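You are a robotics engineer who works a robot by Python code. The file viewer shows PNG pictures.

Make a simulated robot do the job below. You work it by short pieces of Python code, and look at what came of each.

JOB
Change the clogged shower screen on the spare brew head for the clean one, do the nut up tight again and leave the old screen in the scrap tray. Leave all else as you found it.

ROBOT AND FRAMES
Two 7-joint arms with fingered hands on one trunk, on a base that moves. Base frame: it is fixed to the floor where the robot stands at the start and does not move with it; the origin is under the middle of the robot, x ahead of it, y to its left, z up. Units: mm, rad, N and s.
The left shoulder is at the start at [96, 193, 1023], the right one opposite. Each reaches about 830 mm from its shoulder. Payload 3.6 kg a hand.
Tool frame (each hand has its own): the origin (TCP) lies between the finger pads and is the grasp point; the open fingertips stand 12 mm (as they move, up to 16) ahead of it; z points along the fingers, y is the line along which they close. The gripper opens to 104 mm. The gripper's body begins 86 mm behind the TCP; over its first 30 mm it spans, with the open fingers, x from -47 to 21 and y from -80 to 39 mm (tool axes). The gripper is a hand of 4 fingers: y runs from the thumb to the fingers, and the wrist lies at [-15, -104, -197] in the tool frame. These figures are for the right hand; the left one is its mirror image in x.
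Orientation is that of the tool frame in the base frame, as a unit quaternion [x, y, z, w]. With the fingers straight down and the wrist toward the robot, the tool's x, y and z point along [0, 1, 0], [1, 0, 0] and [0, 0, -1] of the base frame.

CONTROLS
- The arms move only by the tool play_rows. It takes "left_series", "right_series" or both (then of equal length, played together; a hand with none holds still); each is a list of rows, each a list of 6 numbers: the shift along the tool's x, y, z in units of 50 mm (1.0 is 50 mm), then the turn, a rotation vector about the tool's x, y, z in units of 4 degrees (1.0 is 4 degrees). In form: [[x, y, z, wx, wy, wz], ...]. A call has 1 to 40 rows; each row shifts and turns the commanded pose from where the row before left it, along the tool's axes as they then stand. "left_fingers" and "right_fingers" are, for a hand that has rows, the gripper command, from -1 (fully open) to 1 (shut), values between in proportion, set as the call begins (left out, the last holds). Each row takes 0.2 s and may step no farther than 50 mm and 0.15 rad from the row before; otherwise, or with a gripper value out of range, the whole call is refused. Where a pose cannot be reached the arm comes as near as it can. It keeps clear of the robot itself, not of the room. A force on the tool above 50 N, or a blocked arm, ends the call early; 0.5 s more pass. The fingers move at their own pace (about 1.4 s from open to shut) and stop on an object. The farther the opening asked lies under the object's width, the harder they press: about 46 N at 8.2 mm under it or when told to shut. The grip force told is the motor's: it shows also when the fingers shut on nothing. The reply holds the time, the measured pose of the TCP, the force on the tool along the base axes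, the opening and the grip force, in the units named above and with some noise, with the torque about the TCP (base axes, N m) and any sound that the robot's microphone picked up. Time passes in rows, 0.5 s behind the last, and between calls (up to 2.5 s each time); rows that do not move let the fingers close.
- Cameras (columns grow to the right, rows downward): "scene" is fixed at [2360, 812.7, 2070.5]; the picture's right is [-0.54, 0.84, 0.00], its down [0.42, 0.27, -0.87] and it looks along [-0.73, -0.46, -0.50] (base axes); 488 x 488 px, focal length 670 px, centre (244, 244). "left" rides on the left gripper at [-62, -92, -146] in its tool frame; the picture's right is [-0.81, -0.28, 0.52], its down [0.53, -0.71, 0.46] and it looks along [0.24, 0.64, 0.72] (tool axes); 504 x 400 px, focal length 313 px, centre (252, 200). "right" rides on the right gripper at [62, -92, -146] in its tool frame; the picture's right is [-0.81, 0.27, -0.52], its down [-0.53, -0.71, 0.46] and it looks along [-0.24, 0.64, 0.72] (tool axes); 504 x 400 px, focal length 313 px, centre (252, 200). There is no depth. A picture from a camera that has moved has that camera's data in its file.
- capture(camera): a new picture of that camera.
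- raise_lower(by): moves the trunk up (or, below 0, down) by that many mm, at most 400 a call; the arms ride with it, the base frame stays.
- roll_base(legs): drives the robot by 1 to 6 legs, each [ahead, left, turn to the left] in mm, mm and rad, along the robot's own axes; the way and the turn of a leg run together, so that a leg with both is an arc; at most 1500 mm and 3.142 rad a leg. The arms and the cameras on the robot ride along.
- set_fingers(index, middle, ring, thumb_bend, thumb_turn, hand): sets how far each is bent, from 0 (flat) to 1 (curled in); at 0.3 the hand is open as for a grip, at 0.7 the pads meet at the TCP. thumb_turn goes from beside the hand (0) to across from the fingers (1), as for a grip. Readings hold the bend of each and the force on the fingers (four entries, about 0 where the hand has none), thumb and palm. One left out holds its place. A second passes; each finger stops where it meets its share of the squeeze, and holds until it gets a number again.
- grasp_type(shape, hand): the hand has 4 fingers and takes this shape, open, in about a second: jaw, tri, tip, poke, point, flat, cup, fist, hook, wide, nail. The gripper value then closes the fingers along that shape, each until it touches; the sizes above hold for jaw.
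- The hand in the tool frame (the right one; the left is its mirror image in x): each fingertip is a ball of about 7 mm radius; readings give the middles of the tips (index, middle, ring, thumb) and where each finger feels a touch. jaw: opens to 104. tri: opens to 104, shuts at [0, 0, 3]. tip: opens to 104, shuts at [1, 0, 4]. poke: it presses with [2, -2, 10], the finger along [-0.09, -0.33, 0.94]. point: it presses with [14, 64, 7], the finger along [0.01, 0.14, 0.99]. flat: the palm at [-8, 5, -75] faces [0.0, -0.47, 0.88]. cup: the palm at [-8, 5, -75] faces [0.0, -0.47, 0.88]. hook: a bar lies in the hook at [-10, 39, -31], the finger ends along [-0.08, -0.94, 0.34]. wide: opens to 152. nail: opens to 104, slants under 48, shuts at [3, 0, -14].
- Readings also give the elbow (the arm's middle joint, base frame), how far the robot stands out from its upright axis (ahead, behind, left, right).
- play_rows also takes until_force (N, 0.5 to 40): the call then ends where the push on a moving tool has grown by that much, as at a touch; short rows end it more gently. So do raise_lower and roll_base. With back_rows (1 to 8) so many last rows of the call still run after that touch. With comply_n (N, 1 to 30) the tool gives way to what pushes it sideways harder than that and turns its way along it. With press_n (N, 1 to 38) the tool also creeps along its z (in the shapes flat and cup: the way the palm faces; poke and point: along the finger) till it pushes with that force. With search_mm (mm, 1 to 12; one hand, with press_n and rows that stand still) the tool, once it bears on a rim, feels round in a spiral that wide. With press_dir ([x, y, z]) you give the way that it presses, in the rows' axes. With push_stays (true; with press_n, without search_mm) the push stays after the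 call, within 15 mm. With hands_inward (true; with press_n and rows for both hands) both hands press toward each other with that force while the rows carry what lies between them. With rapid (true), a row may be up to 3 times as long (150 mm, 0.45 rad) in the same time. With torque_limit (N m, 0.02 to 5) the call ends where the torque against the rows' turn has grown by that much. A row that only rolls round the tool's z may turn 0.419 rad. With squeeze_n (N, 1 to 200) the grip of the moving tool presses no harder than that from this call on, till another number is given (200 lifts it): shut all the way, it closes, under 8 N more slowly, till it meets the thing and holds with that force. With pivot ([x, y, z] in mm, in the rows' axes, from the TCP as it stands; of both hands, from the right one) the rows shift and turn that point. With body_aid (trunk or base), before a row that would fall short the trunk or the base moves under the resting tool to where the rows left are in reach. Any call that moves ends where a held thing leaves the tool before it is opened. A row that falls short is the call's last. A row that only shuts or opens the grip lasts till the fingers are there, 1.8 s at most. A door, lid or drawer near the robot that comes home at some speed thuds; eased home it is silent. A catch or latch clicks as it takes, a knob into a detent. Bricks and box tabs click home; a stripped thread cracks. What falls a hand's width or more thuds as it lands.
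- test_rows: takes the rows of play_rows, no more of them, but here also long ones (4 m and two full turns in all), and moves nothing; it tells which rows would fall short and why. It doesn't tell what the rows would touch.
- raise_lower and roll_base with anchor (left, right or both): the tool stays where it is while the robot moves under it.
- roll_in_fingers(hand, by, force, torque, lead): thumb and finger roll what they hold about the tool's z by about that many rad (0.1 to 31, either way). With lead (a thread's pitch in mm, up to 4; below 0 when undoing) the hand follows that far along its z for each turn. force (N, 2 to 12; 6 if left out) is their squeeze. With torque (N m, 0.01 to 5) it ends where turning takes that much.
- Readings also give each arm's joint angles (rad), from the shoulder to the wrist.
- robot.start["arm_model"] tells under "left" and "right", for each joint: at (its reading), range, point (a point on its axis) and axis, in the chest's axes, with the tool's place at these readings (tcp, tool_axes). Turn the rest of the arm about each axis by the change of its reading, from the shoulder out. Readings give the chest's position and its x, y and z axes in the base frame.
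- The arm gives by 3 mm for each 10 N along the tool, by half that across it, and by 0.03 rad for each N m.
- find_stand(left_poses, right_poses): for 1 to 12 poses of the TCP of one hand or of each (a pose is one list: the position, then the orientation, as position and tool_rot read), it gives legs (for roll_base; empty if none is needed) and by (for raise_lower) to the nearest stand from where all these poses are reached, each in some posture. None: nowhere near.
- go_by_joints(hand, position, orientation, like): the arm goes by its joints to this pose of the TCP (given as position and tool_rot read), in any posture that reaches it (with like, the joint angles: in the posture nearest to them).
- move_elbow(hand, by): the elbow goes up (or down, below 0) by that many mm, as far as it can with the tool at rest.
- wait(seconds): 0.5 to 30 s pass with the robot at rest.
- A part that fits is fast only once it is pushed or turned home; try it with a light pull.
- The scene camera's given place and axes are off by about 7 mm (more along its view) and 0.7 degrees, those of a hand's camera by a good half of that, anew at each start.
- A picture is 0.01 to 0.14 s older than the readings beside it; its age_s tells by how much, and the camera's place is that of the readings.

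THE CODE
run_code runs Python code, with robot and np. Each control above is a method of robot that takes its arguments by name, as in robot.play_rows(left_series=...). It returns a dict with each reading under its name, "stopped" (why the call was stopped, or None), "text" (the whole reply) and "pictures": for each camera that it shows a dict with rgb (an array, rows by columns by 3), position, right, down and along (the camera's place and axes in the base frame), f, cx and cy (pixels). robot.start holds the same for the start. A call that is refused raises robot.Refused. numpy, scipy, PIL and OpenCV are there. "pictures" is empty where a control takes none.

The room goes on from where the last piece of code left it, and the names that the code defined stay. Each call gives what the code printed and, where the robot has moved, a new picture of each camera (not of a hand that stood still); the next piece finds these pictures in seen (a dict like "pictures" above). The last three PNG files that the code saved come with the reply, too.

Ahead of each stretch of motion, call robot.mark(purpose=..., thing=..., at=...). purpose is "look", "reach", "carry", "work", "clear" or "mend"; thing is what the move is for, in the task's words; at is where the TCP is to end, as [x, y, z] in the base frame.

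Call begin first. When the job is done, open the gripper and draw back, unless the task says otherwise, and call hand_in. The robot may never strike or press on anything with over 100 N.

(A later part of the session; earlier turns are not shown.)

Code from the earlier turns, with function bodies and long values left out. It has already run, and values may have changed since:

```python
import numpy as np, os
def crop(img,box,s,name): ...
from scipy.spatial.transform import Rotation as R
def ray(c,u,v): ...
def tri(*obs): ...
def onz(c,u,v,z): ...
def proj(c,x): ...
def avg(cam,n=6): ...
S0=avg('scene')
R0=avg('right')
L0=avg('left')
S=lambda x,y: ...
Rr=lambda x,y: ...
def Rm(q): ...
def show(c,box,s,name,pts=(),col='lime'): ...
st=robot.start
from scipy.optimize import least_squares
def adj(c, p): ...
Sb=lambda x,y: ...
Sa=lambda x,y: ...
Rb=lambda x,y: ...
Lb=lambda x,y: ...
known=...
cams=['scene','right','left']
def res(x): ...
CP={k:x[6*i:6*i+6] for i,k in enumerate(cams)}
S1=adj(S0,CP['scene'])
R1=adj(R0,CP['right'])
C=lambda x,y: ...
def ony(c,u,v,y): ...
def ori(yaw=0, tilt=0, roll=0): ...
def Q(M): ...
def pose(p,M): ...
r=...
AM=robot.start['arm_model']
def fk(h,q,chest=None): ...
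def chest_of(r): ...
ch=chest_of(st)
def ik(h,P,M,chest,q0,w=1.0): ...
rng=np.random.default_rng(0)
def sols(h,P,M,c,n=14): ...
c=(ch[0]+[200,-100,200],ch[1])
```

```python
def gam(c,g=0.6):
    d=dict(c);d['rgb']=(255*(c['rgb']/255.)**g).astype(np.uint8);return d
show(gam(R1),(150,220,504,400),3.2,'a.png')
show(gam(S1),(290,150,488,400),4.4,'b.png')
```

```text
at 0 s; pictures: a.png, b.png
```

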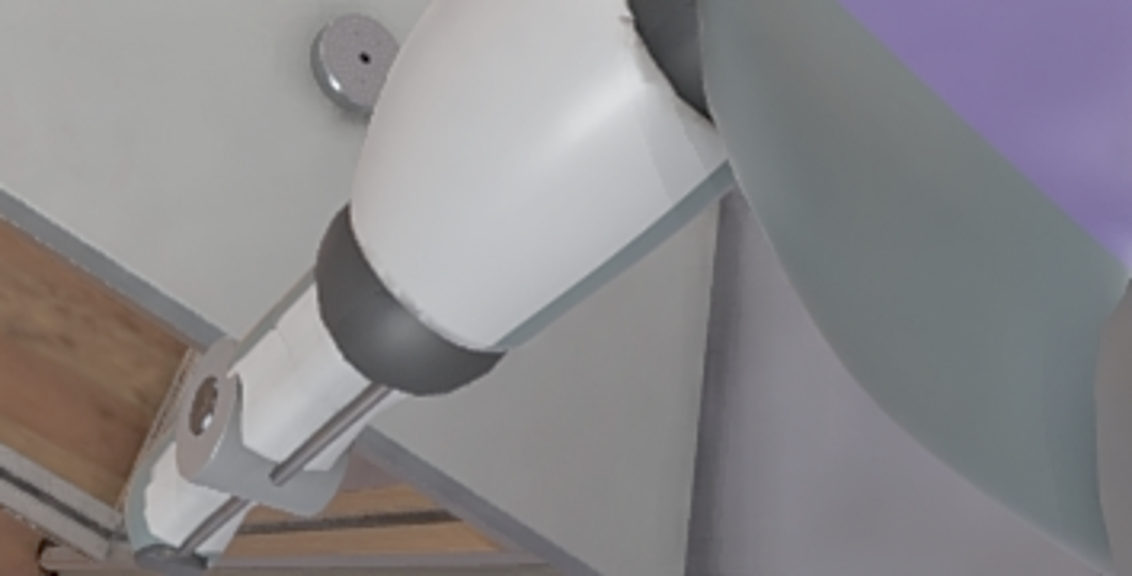

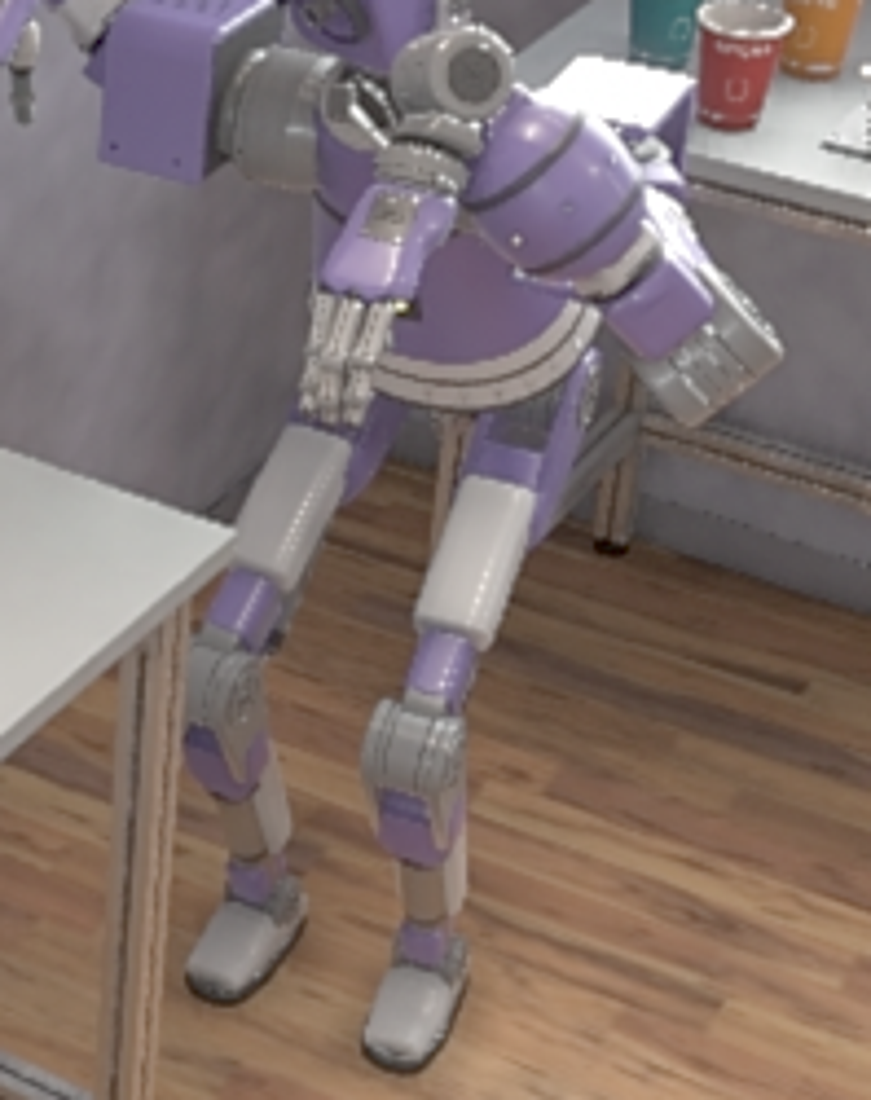

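```python
B=lambda x,y:(S1,290+x/4.4,150+y/4.4)
a=onz(*B(640,563),0);b=onz(*B(868,617),0);print(a,b,onz(*B(400,468),0))
for uv in [(862,2),(846,190)]:
    p,d=ray(*C(*uv));t=np.linalg.solve(np.array([d[:2],-(b-a)[:2]]).T,a[:2]-p[:2]);print(p+d*t[0])
print([onz(*B(215,505),z) for z in (0,80,100)],[onz(*B(245,478),z) for z in (0,80,100)])
print(onz(R1,150+686/3.2,220+570/3.2,850),onz(R1,150+720/3.2,220+200/3.2,850),onz(R1,200+965/5,80+60/5,850))
for z in (0,100):print(onz(R1,150+190/3.2,220+350/3.2,z),onz(R1,150+120/3.2,220+500/3.2,z))
```

```text
[-1012.1     6.8     0. ] [-1038.6   295.1     0. ] [-1079.   -354.9     0. ]
[-973.7955044  -409.92400307 1497.59235939]
[-974.42440741 -403.08201294 1070.85354091]
[array([-853.1, -531. ,    0. ]), array([-729.2, -479.1,   80. ]), array([-698.2, -466.1,  100. ])] [array([-940.8, -526.5,    0. ]), array([-813.5, -474.7,   80. ]), array([-781.6, -461.8,  100. ])]
[ 461.7 -569.   850. ] [ 666.5 -584.8  850. ] [1501.2 -651.9  850. ]
[ 717.7 -603.8    0. ] [ 536.5 -587.6    0. ]
[ 686. -568.  100.] [ 519.4 -553.   100. ]
at 0 s; pictures: none, as the robot has not moved
```

```python
def brief(r,hands=('left','right')):
    print('stopped:',r['stopped'],'clock',r.get('clock'))
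    for h in hands:
        if h+'_position' not in r: continue
        M=Rm(r[h+'_tool_rot'])
        print(h,'pos',r[h+'_position'],'yaw',round(np.degrees(np.arctan2(M[1,1],M[0,1])),1),'z',M[:,2].round(3),'F',r[h+'_contact_force'],'T',r[h+'_wrist_torque'],'w',r[h+'_width'],'g',r[h+'_grasp_force'])
        print('   q',r[h+'_joint angles'],'elbow',r[h+'_elbow'],'ff',r[h+'_finger forces'],'tips',r[h+'_fingertips'])
    print('base',r['robot x, y, heading'],'out',r['stands out'],'chest',r['chest position'],r['chest axes'][0],r['trunk travel left (down, up)'])
    ex=[k for k in r if not k.startswith(('left_','right_')) and k not in ('stopped','text','clock','pictures','robot x, y, heading','stands out','chest position','chest axes','trunk travel left (down, up)')]
    for k in ex: print(k,':',r[k])
robot.mark(purpose='reach',thing='nut of the spare brew head',at=[833,-125,940])
r=robot.raise_lower(by=200);brief(r);last=r
```

```text
stopped: None clock 3.0
left pos [560.9, 157.2, 1250.9] yaw 0.0 z [ 0.001 -0.001 -1.   ] F [0.6, -0.9, 0.2] T [0.01, 0.0, 0.02] w 103.6 g 0.1
   q [1.932, 0.496, -0.688, 1.602, 0.925, -2.004, 0.686] elbow [340.8, 323.7, 1228.4] ff [0.1, 0.0, 0.0, 0.1, 0.0, 0.0] tips [[-5.9, 58.0, 3.2], [11.0, 58.8, 3.8], [26.8, 59.9, -0.1], [-0.3, -59.9, 1.9]]
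right pos [415.7, -220.5, 1292.3] yaw 0.2 z [-0.004 -0.001 -1.   ] F [0.0, -0.5, -0.2] T [-0.02, 0.0, -0.01] w 103.7 g 0.1
   q [0.391, 2.323, 0.6, 2.002, 2.039, -1.173, 0.789] elbow [87.1, -414.4, 1447.6] ff [0.0, 0.0, 0.1, 0.0, 0.0, 0.0] tips [[6.6, 58.2, 2.8], [-9.9, 58.9, 4.1], [-28.0, 59.1, -0.5], [-0.5, -59.3, 1.8]]
base [-2.9, 2.4, 0.0] out [637.0, 260.0, 402.0, 488.0] chest [39.4, 0.1, 1226.4] [0.9185, 0.0, -0.3954] [-450.0, 86.0]
at 3 s; pictures: scene, right, left
```

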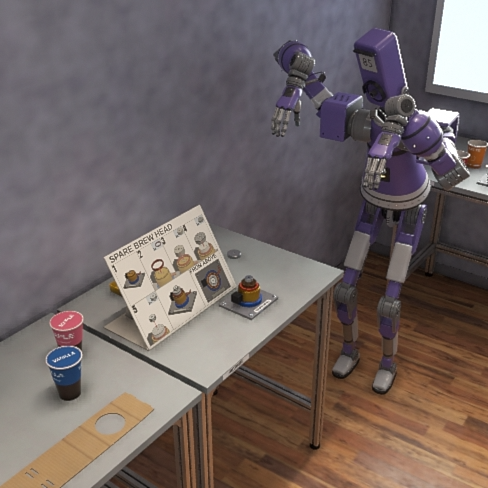

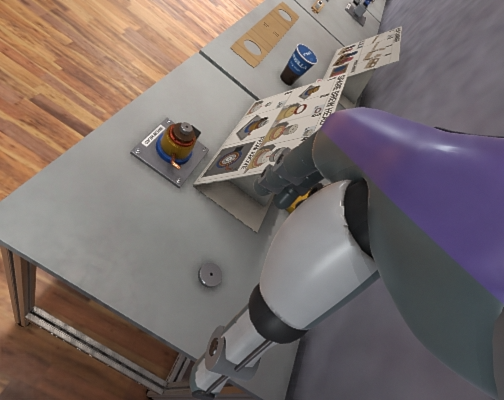

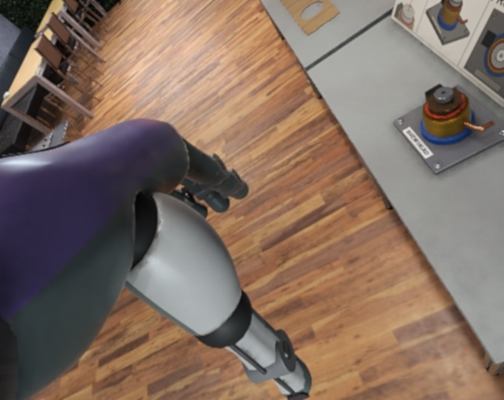

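```python
R2=adj(avg('right'),CP['right']);L2=adj(avg('left'),CP['left']);S2=adj(avg('scene',3),CP['scene'])
show(gam(R2,.8),(240,150,350,250),9,'a.png')
show(gam(R2,.8),(0,220,400,400),3,'b.png')
show(L2,(380,60,504,190),8,'c.png')
print(onz(R2,290,210,850),onz(R2,305,195,850),onz(R2,290,210,872))
print(onz(R2,211,274,862),onz(R2,0,243,850),onz(R2,0,205,850),onz(R2,287,398,850),onz(R2,300,340,850))
```

```text
[ 890.1 -472.   850. ] [ 975.8 -507.3  850. ] [ 868.9 -460.3  872. ]
[ 603.5 -329.   862. ] [481.1   3.4 850. ] [533.1  44.3 850. ] [ 460.1 -574.   850. ] [ 576.6 -580.2  850. ]
at 3 s; pictures: a.png, b.png, c.png
```

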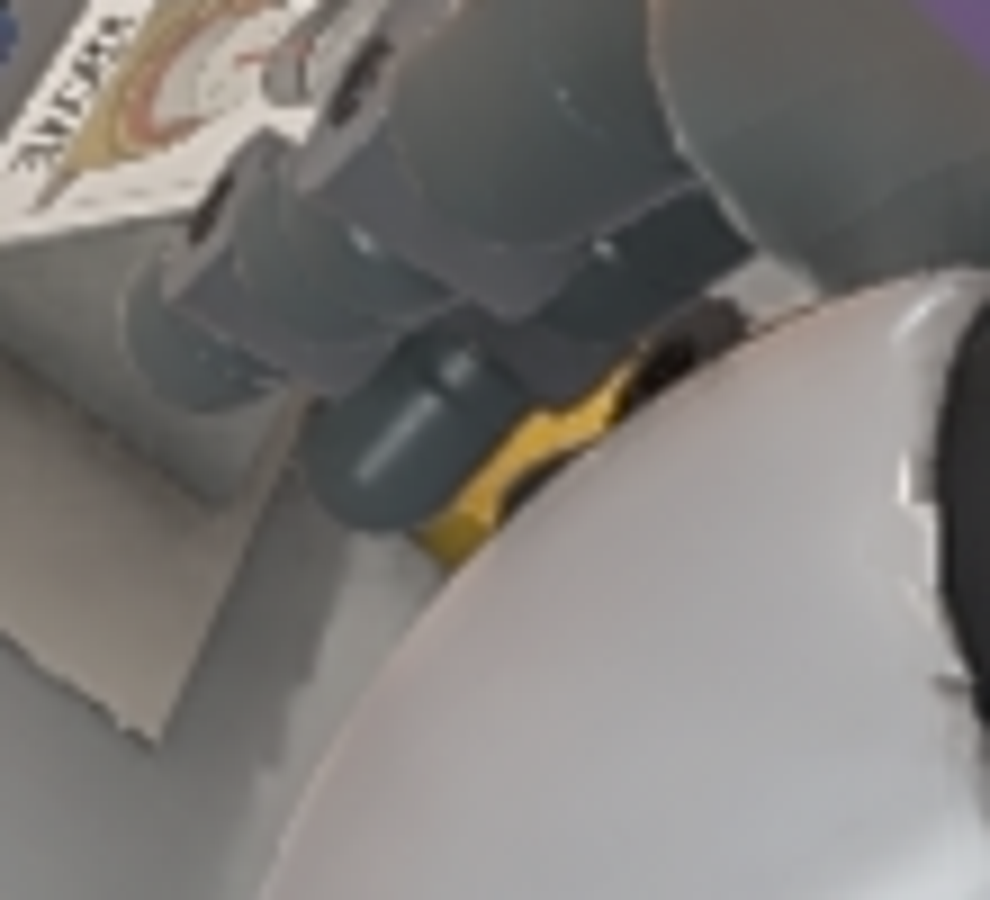

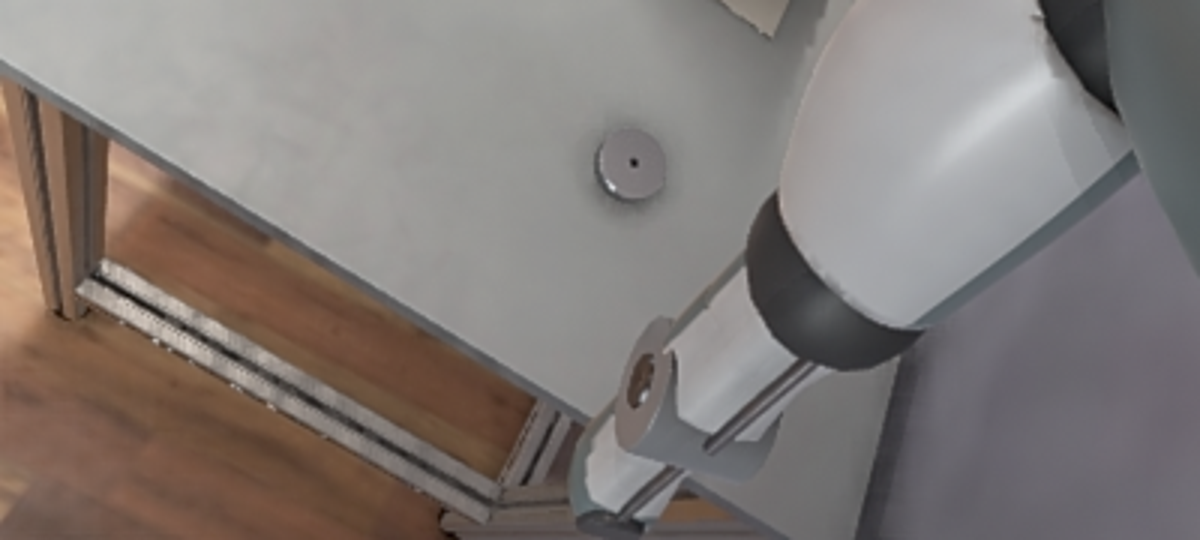

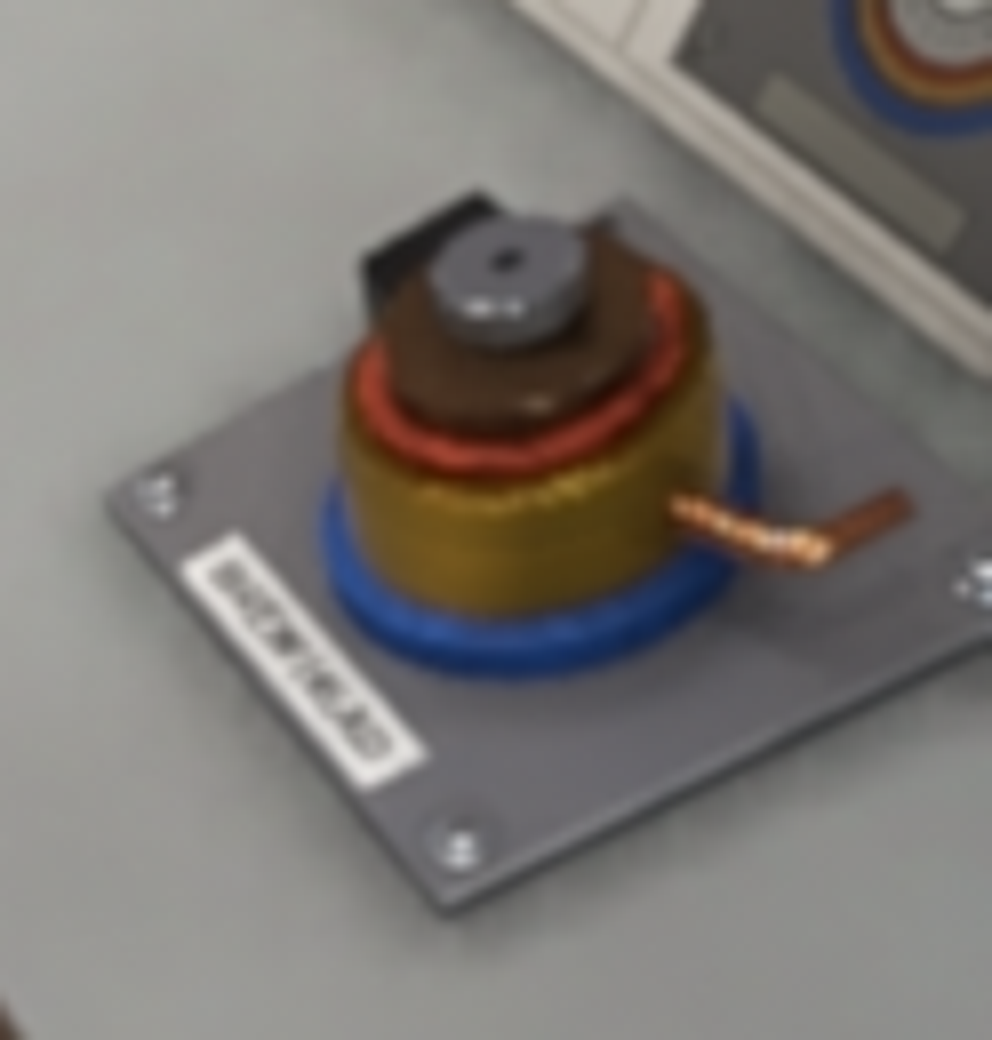

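```python
ch2=chest_of(last);b0=np.array([-2.9,2.4,0])
def chest_at(x,y,a):
    Z=R.from_euler('z',a).as_matrix();return (np.array([x,y,0])+Z@(ch2[0]-b0),Z@ch2[1])
SH=np.array([[781,-204,852],[1190,-240,852],[1186,-389,1116],[767,-354,1116.]])
uu,vv=np.meshgrid(np.linspace(0,1,40),np.linspace(0,1,30))
SP=((1-uu)*(1-vv))[...,None]*SH[0]+(uu*(1-vv))[...,None]*SH[1]+(uu*vv)[...,None]*SH[2]+((1-uu)*vv)[...,None]*SH[3];SP=SP.reshape(-1,3)
def wall(p): return (p[1]-(-574-0.079*(p[0]-460)))*.997
def spheres(h,q,c):
    P_,M_,pts=fk(h,q,c);L=[];sx=1 if h=='right' else -1
    for t in np.linspace(0,1,6): L.append((pts[3]*(1-t)+pts[5]*t,75*(1-t)+45*t))
    for o,rr in [([62,-92,-146],30),([-12,-30,-110],50),([-12,20,-60],40),([0,0,-10],30)]:
        L.append((P_+M_@(np.array(o)*[sx,1,1]),rr))
    return L
def clear(h,q,c):
    L=spheres(h,q,c)
    return round(min(wall(p)-rr for p,rr in L)),round(min(np.linalg.norm(SP-p,axis=1).min()-rr for p,rr in L))
def family(h,P,M,c,q0):
    # sweep the redundancy by fixing q3
    rg=np.array(AM[h]['range']);out=[];q=np.array(q0,float)
    for q3 in np.arange(-2.4,2.41,.3):
        best=None
        for seed in ([1.5,.5,q3,1.7,.5,-1.2,.8],[-.5,2.2,q3,1.7,.5,-1.2,1.2]):
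            def f(x):
                qq=np.insert(x,2,q3);p,m,_=fk(h,qq,c)
                return np.concatenate([(p-P),300*R.from_matrix(m@M.T).as_rotvec()])
            s=least_squares(f,np.delete(seed,2),bounds=(np.delete(rg[:,0],2),np.delete(rg[:,1],2)),max_nfev=40)
            if np.linalg.norm(s.fun)<2:
                qq=np.insert(s.x,2,q3)
                if not any(np.abs(qq-o).max()<.05 for o in out): out.append(qq)
    return out
for stand in [(330,20,-.08),(330,-40,-.08)]:
    c=chest_at(*stand);print('=====',stand)
    for p,M in [([833,-125,925],ori(0)),([605,-327,858],ori(-30)),([940,-500,880],ori(-25,20))]:
        print(p)
        for q in family('right',np.array(p),M,c,None or np.zeros(7)): print('  ',q.round(2),fk('right',q,c)[2][3].round(),clear('right',q,c))
```

```text
===== (330, 20, -0.08)
[833, -125, 925]
   [ 2.37  0.53 -2.4   2.02  0.78 -0.85  1.82] [ 629. -341. 1305.] (170, 83)
   [ 2.14  0.68 -2.1   2.02  0.77 -1.03  1.59] [ 617. -377. 1246.] (134, 83)
   [ 1.9   0.76 -1.8   2.02  0.73 -1.17  1.42] [ 604. -392. 1193.] (118, 75)
   [ 1.65  0.77 -1.5   2.02  0.68 -1.3   1.27] [ 590. -394. 1142.] (115, 74)
   [ 1.4   0.73 -1.2   2.02  0.6  -1.42  1.1 ] [ 575. -384. 1091.] (124, 79)
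   [ 1.17  0.62 -0.9   2.02  0.49 -1.54  0.91] [ 558. -358. 1038.] (148, 83)
   [ 0.95  0.42 -0.6   2.02  0.33 -1.65  0.64] [ 537. -306.  982.] (198, 83)
   [ 0.79  0.1  -0.3   2.02  0.06 -1.73  0.26] [ 515. -213.  940.] (289, 83)
   [ 0.73 -0.32 -0.    2.02 -0.26 -1.68 -0.2 ] [504. -90. 947.] (409, 83)
   [-0.89  2.52  0.9   2.02  0.78 -0.95  1.69] [ 623. -363. 1273.] (148, 83)
   [-1.13  2.41  1.2   2.02  0.76 -1.11  1.5 ] [ 610. -386. 1217.] (124, 80)
[605, -327, 858]
[940, -500, 880]
   [ 2.04  0.94 -2.4   1.24  0.2  -0.43  2.04] [ 557. -434. 1210.] (61, 54)
   [ 1.88  1.01 -2.1   1.24  0.29 -0.46  1.76] [ 540. -444. 1186.] (61, 57)
   [ 1.7   1.04 -1.8   1.24  0.34 -0.49  1.54] [ 527. -448. 1163.] (56, 57)
   [ 1.52  1.05 -1.5   1.24  0.38 -0.53  1.34] [ 516. -448. 1141.] (55, 57)
   [ 1.33  1.03 -1.2   1.24  0.4  -0.57  1.16] [ 508. -444. 1117.] (58, 57)
   [ 1.16  0.98 -0.9   1.24  0.4  -0.61  0.97] [ 501. -436. 1091.] (61, 57)
   [ 1.02  0.89 -0.6   1.24  0.39 -0.67  0.77] [ 497. -421. 1061.] (61, 57)
   [ 0.92  0.75 -0.3   1.24  0.36 -0.73  0.53] [ 498. -396. 1028.] (61, 57)
   [ 0.89  0.56 -0.    1.24  0.29 -0.79  0.25] [ 509. -357.  998.] (61, 57)
   [ 0.92  0.35  0.3   1.24  0.2  -0.85 -0.05] [ 532. -308.  980.] (61, 57)
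   [-0.94  2.39  0.3   1.24 -0.01 -0.41  2.61] [ 593. -403. 1244.] (61, 38)
   [ 1.02  0.16  0.6   1.24  0.08 -0.88 -0.36] [ 565. -260.  983.] (61, 43)
   [-1.04  2.25  0.6   1.24  0.14 -0.42  2.19] [ 567. -427. 1221.] (61, 51)
   [ 1.16  0.    0.9   1.24 -0.03 -0.89 -0.65] [ 600. -221. 1004.] (61, 21)
   [ 1.33 -0.09  1.2   1.24 -0.14 -0.87 -0.93] [ 631. -198. 1039.] (61, 1)
   [ 1.52 -0.13  1.5   1.24 -0.23 -0.83 -1.19] [ 657. -189. 1081.] (61, -14)
   [ 1.7  -0.12  1.8   1.24 -0.31 -0.78 -1.46] [ 675. -194. 1128.] (61, -24)
   [ 1.88 -0.05  2.1   1.24 -0.37 -0.71 -1.75] [ 683. -214. 1174.] (61, -29)
   [2.04 0.08 2.4  1.24 2.74 0.62 1.07] [ 681. -248. 1217.] (61, -28)
===== (330, -40, -0.08)
[833, -125, 925]
   [ 2.39  0.31 -2.4   1.97  0.85 -0.86  1.97] [ 654. -339. 1319.] (175, 83)
   [ 2.15  0.49 -2.1   1.97  0.81 -1.08  1.72] [ 650. -386. 1254.] (128, 75)
   [ 1.9   0.57 -1.8   1.97  0.74 -1.26  1.53] [ 638. -406. 1191.] (106, 54)
   [ 1.64  0.59 -1.5   1.97  0.64 -1.41  1.35] [ 623. -409. 1131.] (102, 51)
   [ 1.39  0.54 -1.2   1.97  0.53 -1.54  1.15] [ 603. -396. 1072.] (114, 60)
   [ 1.15  0.42 -0.9   1.97  0.36 -1.65  0.91] [ 578. -362. 1013.] (146, 76)
   [ 0.92  0.19 -0.6   1.98  0.12 -1.73  0.58] [ 545. -295.  961.] (210, 83)
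   [ 0.75 -0.17 -0.3   1.98 -0.2  -1.72  0.15] [ 509. -189.  940.] (313, 83)
[605, -327, 858]
[940, -500, 880]
   [ 2.07  0.9  -2.4   1.41  0.23 -0.62  2.05] [ 567. -487. 1217.] (20, 57)
   [ 1.9   0.98 -2.1   1.41  0.26 -0.65  1.82] [ 548. -499. 1189.] (7, 57)
   [ 1.71  1.02 -1.8   1.41  0.27 -0.68  1.63] [ 534. -504. 1163.] (1, 57)
   [ 1.51  1.03 -1.5   1.41  0.28 -0.71  1.46] [ 521. -504. 1137.] (0, 57)
   [ 1.31  1.   -1.2   1.41  0.28 -0.74  1.3 ] [ 511. -500. 1110.] (3, 57)
   [ 1.13  0.95 -0.9   1.41  0.26 -0.78  1.12] [ 502. -490. 1080.] (12, 57)
   [ 0.98  0.84 -0.6   1.41  0.24 -0.82  0.91] [ 496. -471. 1046.] (30, 57)
   [ 0.87  0.68 -0.3   1.41  0.2  -0.86  0.66] [ 495. -439. 1009.] (61, 57)
   [ 0.83  0.46 -0.    1.41  0.13 -0.9   0.35] [ 505. -388.  975.] (61, 57)
   [ 0.87  0.21  0.3   1.41  0.04 -0.92  0.01] [ 528. -326.  959.] (61, 57)
   [-0.89  2.46  0.3   1.41  0.13 -0.57  2.53] [ 606. -447. 1258.] (61, 49)
   [ 0.98 -0.01  0.6   1.41 -0.05 -0.92 -0.32] [ 562. -268.  968.] (61, 47)
   [-1.    2.3   0.6   1.41  0.2  -0.6   2.18] [ 578. -478. 1231.] (30, 57)
   [ 1.13 -0.18  0.9   1.41 -0.13 -0.9  -0.63] [ 597. -225.  997.] (61, 23)
   [-1.15  2.19  0.9   1.42  0.25 -0.64  1.91] [ 556. -494. 1203.] (12, 56)
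   [ 1.31 -0.28  1.2   1.41 -0.19 -0.86 -0.91] [ 628. -200. 1037.] (61, 3)
   [ 1.51 -0.32  1.5   1.41 -0.24 -0.82 -1.19] [ 653. -191. 1083.] (61, -13)
   [ 1.71 -0.31  1.8   1.41 -0.27 -0.77 -1.47] [ 673. -196. 1131.] (61, -24)
   [ 1.9  -0.23  2.1   1.41 -0.28 -0.71 -1.77] [ 685. -217. 1180.] (61, -30)
at 3 s; pictures: none, as the robot has not moved
```

```python
for stand in [(280,25,-.08)]:
    c=chest_at(*stand);print('=====',stand)
    for h,p,M in [('right',[833,-125,925],ori(-10)),('right',[604,-328,858],ori(-10)),('right',[935,-500,880],ori(-25,20)),('left',[833,-125,940],ori(-40))]:
        print(h,p)
        for q in family(h,np.array(p),M,c,None or np.zeros(7)): print('  ',q.round(2),fk(h,q,c)[2][3].round(),clear(h,q,c))
```

```text
===== (280, 25, -0.08)
right [833, -125, 925]
   [ 2.35  0.42 -2.4   1.81  0.94 -0.85  1.84] [ 597. -305. 1304.] (204, 83)
   [ 2.14  0.56 -2.1   1.81  0.88 -1.04  1.65] [ 588. -341. 1249.] (167, 83)
   [ 1.92  0.64 -1.8   1.81  0.79 -1.2   1.49] [ 578. -358. 1196.] (149, 83)
   [ 1.68  0.65 -1.5   1.81  0.69 -1.34  1.34] [ 566. -361. 1144.] (146, 83)
   [ 1.46  0.61 -1.2   1.81  0.58 -1.46  1.17] [ 552. -350. 1093.] (156, 83)
   [ 1.24  0.51 -0.9   1.81  0.42 -1.57  0.97] [ 536. -323. 1041.] (182, 83)
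   [ 1.05  0.32 -0.6   1.81  0.21 -1.65  0.71] [ 517. -272.  991.] (231, 83)
   [ 0.91  0.03 -0.3   1.81 -0.07 -1.68  0.37] [ 499. -190.  958.] (311, 83)
   [ 0.86 -0.32 -0.    1.81 -0.37 -1.6   0.  ] [487. -90. 964.] (410, 83)
   [-1.12  2.53  1.2   1.81  0.83 -1.13  1.57] [ 583. -352. 1221.] (156, 83)
right [604, -328, 858]
   [ 2.11  1.63 -2.4   2.37  0.3  -0.85  1.39] [ 305. -486. 1198.] (0, 137)
   [ 1.8   1.61 -2.1   2.37  0.29 -0.84  1.42] [ 309. -487. 1202.] (0, 137)
   [ 1.49  1.61 -1.8   2.37  0.28 -0.84  1.43] [ 311. -487. 1205.] (0, 137)
   [ 1.18  1.61 -1.5   2.37  0.28 -0.83  1.45] [ 314. -487. 1208.] (0, 137)
   [ 0.88  1.61 -1.2   2.37  0.27 -0.83  1.47] [ 316. -487. 1210.] (0, 137)
   [ 0.57  1.62 -0.9   2.37  0.26 -0.83  1.49] [ 319. -487. 1214.] (0, 137)
   [ 0.25  1.64 -0.6   2.37  0.24 -0.82  1.52] [ 324. -488. 1219.] (1, 137)
   [-0.09  1.71 -0.3   2.37  0.19 -0.8   1.64] [ 341. -487. 1237.] (3, 137)
   [-0.09  0.65  0.3   2.37  0.51 -1.26  0.38] [ 219. -363.  992.] (117, 137)
   [-0.54  1.43  0.3   2.37  0.35 -0.88  1.26] [ 287. -482. 1175.] (3, 137)
   [ 0.25 -0.05  0.6   2.37  0.34 -1.62 -0.37] [ 301. -174.  906.] (198, 137)
   [-0.89  1.5   0.6   2.37  0.31 -0.85  1.37] [ 302. -486. 1194.] (1, 137)
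   [ 0.57 -0.38  0.9   2.37  0.13 -1.73 -0.84] [398. -85. 927.] (198, 137)
   [ 2.11 -0.23  2.4   2.37  2.65  1.37  0.75] [ 637. -146. 1237.] (198, 137)
right [935, -500, 880]
   [ 1.96  0.77 -2.4   0.95  0.38 -0.29  1.96] [ 545. -396. 1194.] (61, 52)
   [ 1.84  0.84 -2.1   0.95  0.49 -0.34  1.62] [ 530. -407. 1174.] (61, 56)
   [ 1.71  0.87 -1.8   0.95  0.54 -0.39  1.36] [ 519. -412. 1153.] (61, 57)
   [ 1.56  0.88 -1.5   0.95  0.55 -0.44  1.15] [ 510. -412. 1132.] (61, 57)
   [ 1.42  0.86 -1.2   0.95  0.53 -0.49  0.96] [ 503. -408. 1110.] (61, 57)
   [ 1.29  0.81 -0.9   0.95  0.5  -0.54  0.77] [ 498. -399. 1086.] (61, 57)
   [ 1.19  0.73 -0.6   0.95  0.44 -0.6   0.57] [ 497. -385. 1063.] (61, 57)
   [ 1.12  0.62 -0.3   0.95  0.36 -0.65  0.36] [ 501. -363. 1040.] (61, 57)
   [ 1.09  0.48 -0.    0.95  0.26 -0.7   0.13] [ 511. -334. 1023.] (61, 57)
   [ 1.12  0.33  0.3   0.95  0.14 -0.73 -0.12] [ 527. -300. 1015.] (61, 54)
   [-1.06  2.52  0.3   0.95  0.04 -0.25  2.68] [ 571. -368. 1217.] (61, 37)
   [ 1.19  0.19  0.6   0.95  0.01 -0.74 -0.36] [ 549. -268. 1020.] (61, 47)
   [-1.13  2.41  0.6   0.95  0.3  -0.27  2.15] [ 552. -389. 1202.] (61, 48)
   [ 1.29  0.08  0.9   0.95 -0.11 -0.73 -0.61] [ 571. -242. 1037.] (61, 32)
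   [ 1.42  0.01  1.2   0.95 -0.23 -0.71 -0.85] [ 592. -224. 1063.] (61, 19)
   [ 1.56 -0.03  1.5   0.95 -0.34 -0.66 -1.09] [ 610. -218. 1095.] (61, 8)
   [ 1.71 -0.02  1.8   0.95 -0.43 -0.6  -1.33] [ 621. -222. 1129.] (61, 1)
   [ 1.84  0.04  2.1   0.95 -0.51 -0.53 -1.6 ] [ 627. -236. 1163.] (61, -2)
   [1.96 0.13 2.4  0.95 2.6  0.45 1.24] [ 625. -260. 1192.] (61, -1)
left [833, -125, 940]
   [ 2.35 -0.03 -2.4   1.45  1.38 -0.39  1.15] [ 650.  156. 1311.] (435, 91)
   [ 2.16  0.12 -2.1   1.45  1.23 -0.64  1.01] [ 666.  197. 1261.] (435, 91)
   [ 1.95  0.2  -1.8   1.45  1.08 -0.85  0.87] [ 669.  219. 1204.] (435, 91)
   [ 1.74  0.22 -1.5   1.45  0.93 -1.05  0.72] [ 660.  224. 1147.] (435, 91)
   [ 1.53  0.17 -1.2   1.45  0.76 -1.22  0.55] [ 642.  213. 1092.] (435, 91)
   [ 1.33  0.06 -0.9   1.45  0.55 -1.37  0.35] [ 614.  184. 1043.] (435, 91)
   [ 1.15 -0.13 -0.6   1.45  0.3  -1.48  0.1 ] [ 577.  135. 1010.] (435, 91)
   [ 1.03 -0.37 -0.3   1.45  0.   -1.52 -0.19] [ 536.   73. 1002.] (435, 91)
at 3 s; pictures: none, as the robot has not moved
```

```python
r=robot.roll_base(legs=[[290,67,-0.1]]);brief(r);last=r
```

```text
stopped: stopped in leg 1: the robot was blocked (the scanner: something stands in the base's way); the commanded pose is now the measured one clock 9.1
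left pos [805.9, 160.5, 1252.0] yaw -4.3 z [ 0.003 -0.003 -1.   ] F [-1.1, 1.2, 0.0] T [0.0, 0.02, 0.01] w 103.6 g 0.0
   q [1.936, 0.494, -0.688, 1.602, 0.925, -2.005, 0.688] elbow [602.0, 345.9, 1233.4] ff [0.0, 0.1, 0.0, 0.0, 0.0, 0.0] tips [[-5.9, 58.0, 3.2], [11.0, 58.8, 3.8], [26.8, 59.9, -0.1], [-0.3, -59.9, 1.9]]
right pos [632.1, -205.6, 1294.6] yaw -4.3 z [-0.001 -0.001 -1.   ] F [0.3, 0.2, 0.1] T [-0.03, -0.02, 0.04] w 103.8 g 0.1
   q [0.393, 2.323, 0.6, 2.0, 2.04, -1.173, 0.789] elbow [287.8, -366.9, 1442.1] ff [0.0, 0.0, 0.0, 0.0, 0.0, 0.1] tips [[6.6, 58.2, 2.8], [-9.9, 58.9, 4.1], [-28.0, 59.1, -0.5], [-0.5, -59.3, 1.8]]
base [235.9, 46.7, -0.078] out [636.0, 260.0, 402.0, 488.0] chest [274.0, 44.3, 1227.5] [0.9159, -0.0698, -0.3952] [-449.0, 87.0]
stops so far : 1
stopped in leg 1 : the robot was blocked (the scanner: something stands in the base's way); the commanded pose is now the measured one
at 9 s; pictures: scene, right, left
```

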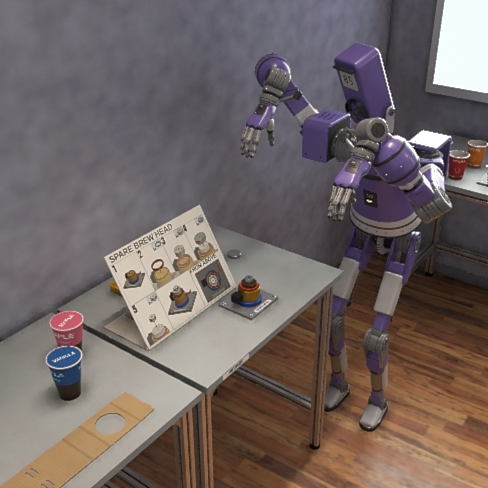

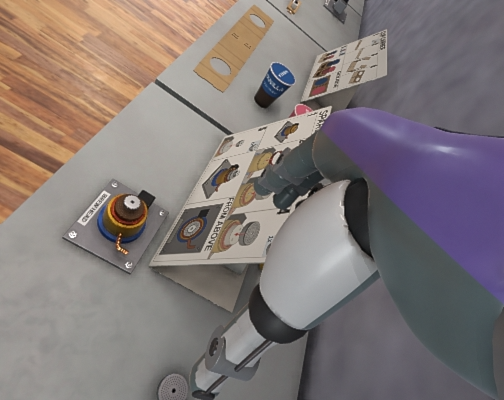

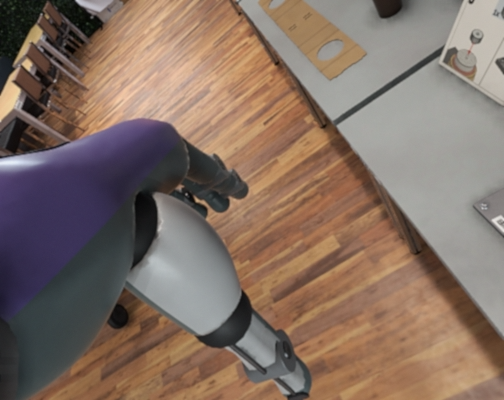

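```python
R3raw=avg('right',8);R3=adj(R3raw,CP['right']);L3=adj(avg('left',3),CP['left'])
show(R3,(55,170,185,285),8,'a.png',[[833.4,-124.8,947]])
show(R3,(150,360,210,400),14,'b.png',[[604,-328,862]])
show(R2,(120,105,220,195),10,'c.png',[[833.4,-124.8,947]])
```

```text
at 9 s; pictures: a.png, b.png, c.png
```

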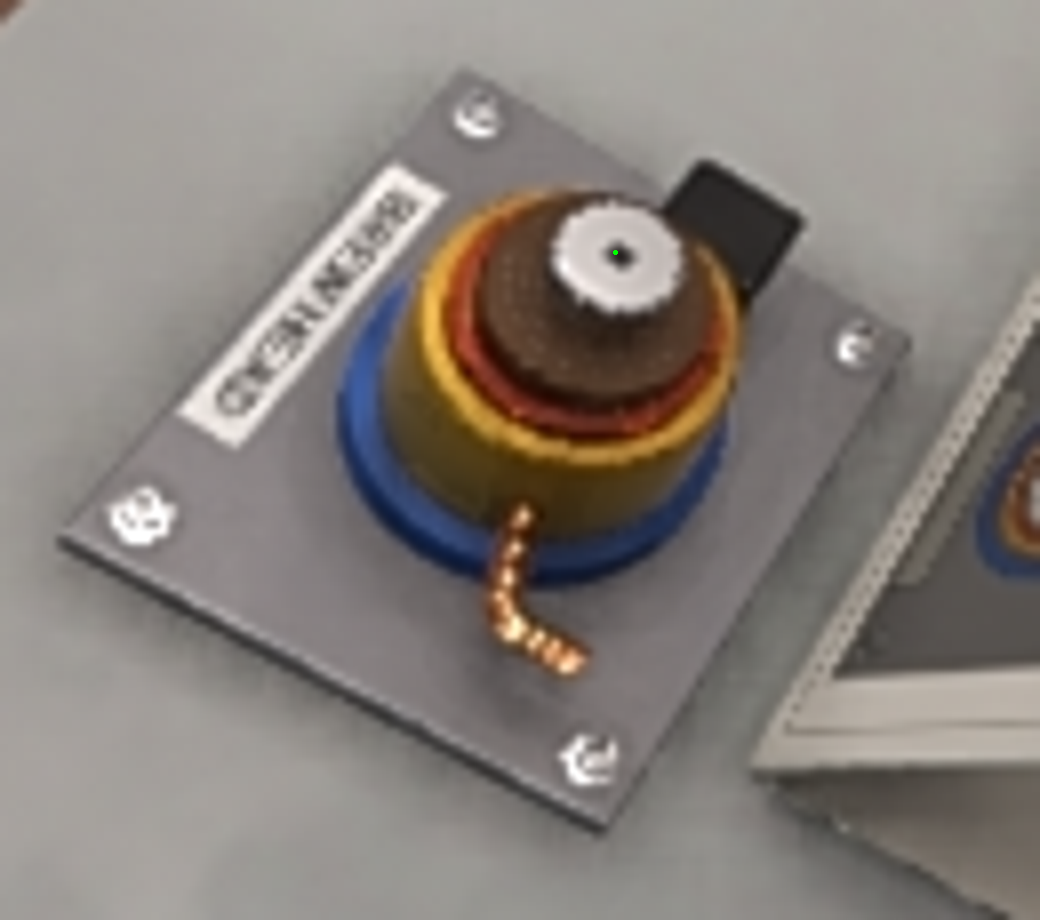

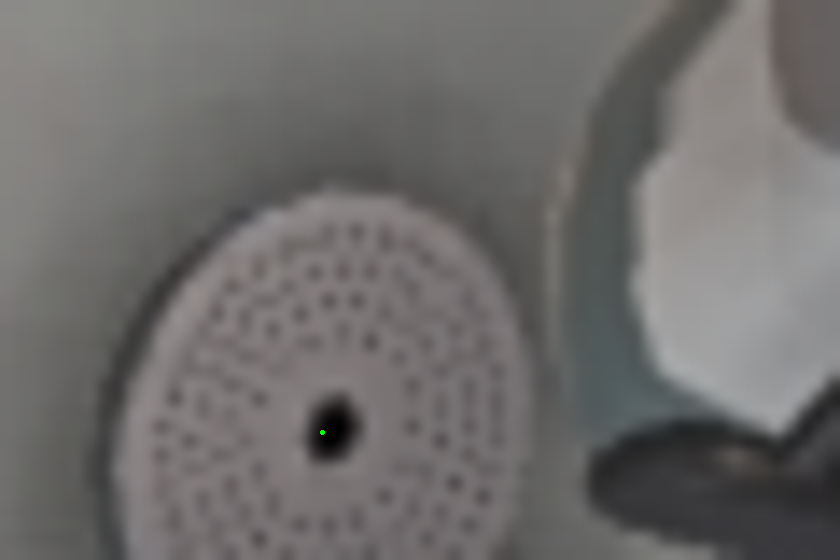

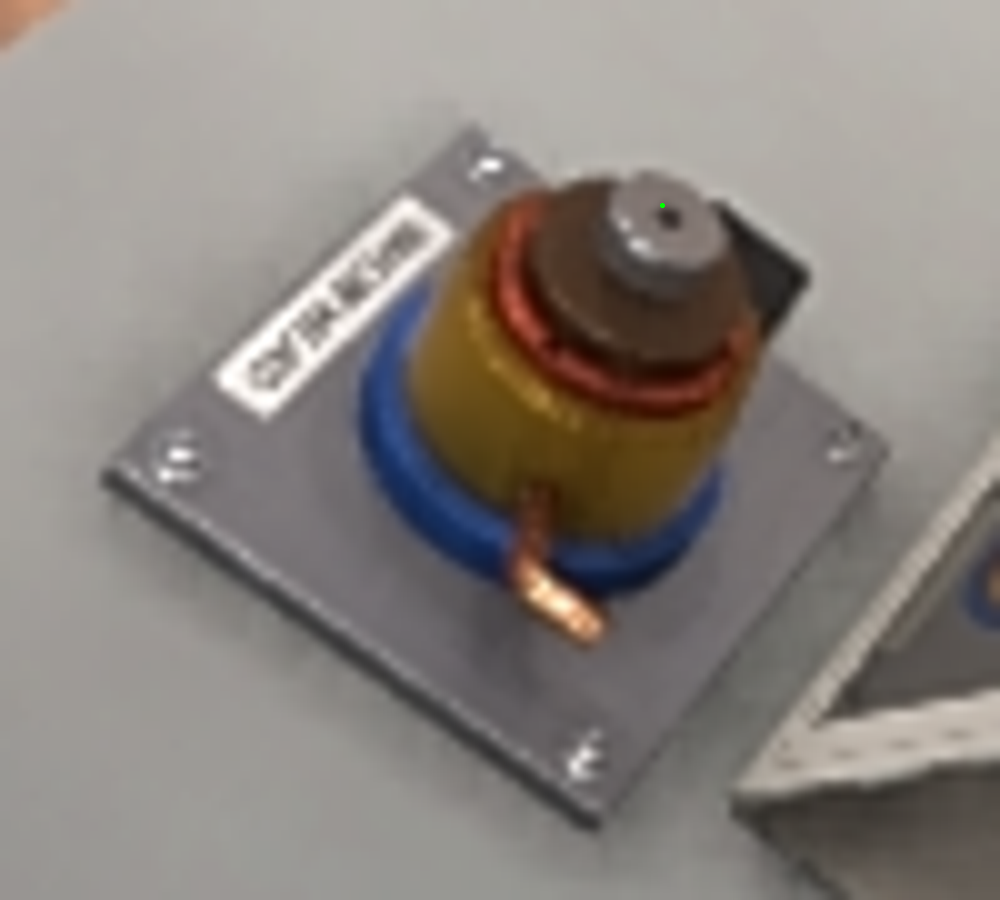

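```python
def unadj(c,p):
    M2=np.array([c['right'],c['down'],c['along']]).T
    M=M2@R.from_rotvec(p[3:]).as_matrix().T
    d=dict(c);d['position']=np.array(c['position'])-M@p[:3];d['right'],d['down'],d['along']=M.T
    return d
V={'S0':('scene',S0),'R0':('right',R0),'L0':('left',L0),'R2':('right',unadj(R2,CP['right'])),'L2':('left',unadj(L2,CP['left'])),'R3':('right',R3raw)}
OB=[]
def add(view,box,s,**pts):
    for n,(x,y) in pts.items(): OB.append((n,view,box[0]+x/s,box[1]+y/s))
add('S0',(210,240),12,nut=(466,447),scr=(291,153),c1=(818,686),c2=(493,945),c3=(110,778))
add('R0',(150,30),9,nut=(710,211),c1=(62,503),c3=(884,592),c4=(603,925),l1=(177,425),l2=(237,472),l3=(418,316),l4=(372,278))
add('R0',(230,210),12,scr=(408,338))
add('L0',(350,0),6,c1=(426,553),c2=(112,250),l1=(352,463),l2=(412,421),l3=(233,261),l4=(180,297))
add('R2',(120,105),10,nut=(669,217),c1=(102,470),c2=(472,124),c3=(890,449),c4=(598,818),l1=(213,377),l2=(265,416),l3=(453,232),l4=(409,197))
add('R2',(0,220),3,scr=(634,162))
add('L2',(380,60),8,nut=(506,260),c1=(446,904),c2=(103,500),c3=(620,194),l1=(369,792),l2=(427,753),l3=(234,533),l4=(181,566))
add('R3',(55,170),8,nut=(620,256),c1=(57,536),c2=(461,68),c3=(912,342),c4=(603,824),l1=(176,412),l2=(233,449),l3=(447,196),l4=(396,163))
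add('R3',(150,360),14,scr=(331,429))
KN=[(X,'S0',o[2],o[3]) for X,o in known]
def BA(verbose=True):
    global CP,PT,VC
    names=sorted({o[0] for o in OB});vs=list(V)
    names=[n for n in names if sum(o[0]==n for o in OB)>1]
    n0=18+6*len(vs)
    def camsof(x):
        cp={k:x[6*i:6*i+6] for i,k in enumerate(cams)}
        return cp,{v:adj(V[v][1],cp[V[v][0]]+x[18+6*j:24+6*j]) for j,v in enumerate(vs)}
    def res(x):
        cp,cc=camsof(x);r=[]
        for k in cams:
            s=(5,.009) if k=='scene' else (2.5,.005)
            r+=list(cp[k][:3]/s[0])+list(cp[k][3:]/s[1])
        r+=list((x[18:n0].reshape(-1,6)/[.3,.3,.3,.001,.001,.001]).ravel())
        for n,v,u,w in OB:
            if n in names:
                i=names.index(n);r+=list((proj(cc[v],x[n0+3*i:n0+3*i+3])-[u,w])/0.35)
        for X,v,u,w in KN: r+=list((proj(cc[v],X)-[u,w])/2.5)
        return np.array(r)
    x0=np.concatenate([np.zeros(n0)]+[tri(*[(adj(V[v][1],CP[V[v][0]]),u,w) for m,v,u,w in OB if m==n])[0] for n in names])
    s=least_squares(res,x0,x_scale='jac',loss='soft_l1');x=s.x
    CP,VC=camsof(x);PT={n:x[n0+3*i:n0+3*i+3] for i,n in enumerate(names)}
    sd=np.sqrt(np.diag(np.linalg.inv(s.jac.T@s.jac)))
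    if verbose:
        print({k:v.round(4).tolist() for k,v in CP.items()},round(s.cost,1),len(s.fun))
        for i,n in enumerate(names):print(n,PT[n].round(1),sd[n0+3*i:n0+3*i+3].round(1))
BA()
def circ(c,z,r,n=60): return [[c[0]+r*np.cos(a),c[1]+r*np.sin(a),z] for a in np.linspace(0,2*np.pi,n,endpoint=False)]
n=PT['nut']
pts=circ(n,n[2],12,24)+circ(n,n[2]-12,12,24)+circ(n,n[2]-12,23,36)+circ(n,n[2]-22,23,36)
show(VC['R0'],(195,40,255,100),16,'a.png',pts);show(VC['R3'],(100,180,160,240),16,'b.png',pts)
c=chest_of(last)
for q in family('right',np.array([650,-280,1010]),ori(-5),c,None or np.zeros(7)): print('  ',q.round(2),fk('right',q,c)[2][3].round(),clear('right',q,c))
```

```text
{'scene': [0.9234, -0.8492, -1.6869, 0.0142, 0.0059, 0.0042], 'right': [1.126, 2.1833, 2.3223, 0.0026, -0.0015, 0.0009], 'left': [-2.3491, 0.8502, -0.0835, 0.0004, 0.0022, 0.0093]} 29.1 164
c1 [762.8 -55.3 856.8] [2.7 2.7 2.6]
c2 [912.7 -67.5 856.7] [2.9 2.9 2.6]
c3 [ 902.1 -196.9  856.9] [3.  2.9 2.7]
c4 [ 754.  -182.8  854.8] [3.  2.7 3.1]
l1 [797.3 -60.6 858.8] [2.8 2.7 2.7]
l2 [796.1 -74.6 859.5] [2.8 2.7 2.6]
l3 [877.5 -81.2 858.8] [3.  2.8 2.7]
l4 [879.9 -67.9 857.3] [3.  2.8 2.7]
nut [ 832.7 -125.6  946.6] [2.8 2.7 2.5]
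scr [ 604.7 -328.3  862.2] [2.8 2.6 2.7]
   [ 2.71  1.43 -2.4   2.3   1.03 -1.04  1.02] [ 316. -459. 1247.] (28, 66)
   [ 2.43  1.46 -2.1   2.3   1.03 -1.08  1.  ] [ 315. -460. 1233.] (27, 66)
   [ 2.15  1.47 -1.8   2.3   1.02 -1.11  0.98] [ 314. -460. 1224.] (27, 66)
   [ 1.87  1.47 -1.5   2.3   1.02 -1.14  0.96] [ 314. -460. 1215.] (27, 66)
   [ 1.58  1.46 -1.2   2.3   1.02 -1.16  0.94] [ 314. -460. 1206.] (27, 66)
   [ 1.3   1.45 -0.9   2.3   1.01 -1.2   0.92] [ 313. -460. 1195.] (28, 66)
   [ 1.03  1.4  -0.6   2.3   1.   -1.25  0.88] [ 314. -458. 1178.] (29, 66)
   [ 0.79  1.29 -0.3   2.3   0.97 -1.36  0.81] [ 316. -451. 1143.] (37, 66)
   [ 0.67  0.95 -0.    2.3   0.85 -1.65  0.58] [ 333. -408. 1051.] (81, 66)
   [ 0.06  2.19 -0.    2.3   0.94 -0.58  1.43] [ 348. -409. 1381.] (81, 66)
   [-0.06  1.85  0.3   2.3   1.03 -0.9   1.13] [ 322. -451. 1291.] (37, 66)
   [-0.3   1.74  0.6   2.3   1.03 -1.01  1.04] [ 317. -458. 1256.] (29, 66)
   [-0.57  1.7   0.9   2.3   1.03 -1.06  1.01] [ 315. -460. 1239.] (28, 66)
   [-0.86  1.68  1.2   2.3   1.03 -1.1   0.98] [ 315. -460. 1228.] (27, 66)
   [-1.14  1.67  1.5   2.3   1.02 -1.12  0.97] [ 314. -460. 1219.] (27, 66)
   [ 2.71 -0.36  2.4   2.3   2.11  0.94  1.08] [ 520.  -75. 1404.] (246, 66)
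at 9 s; pictures: a.png, b.png
```

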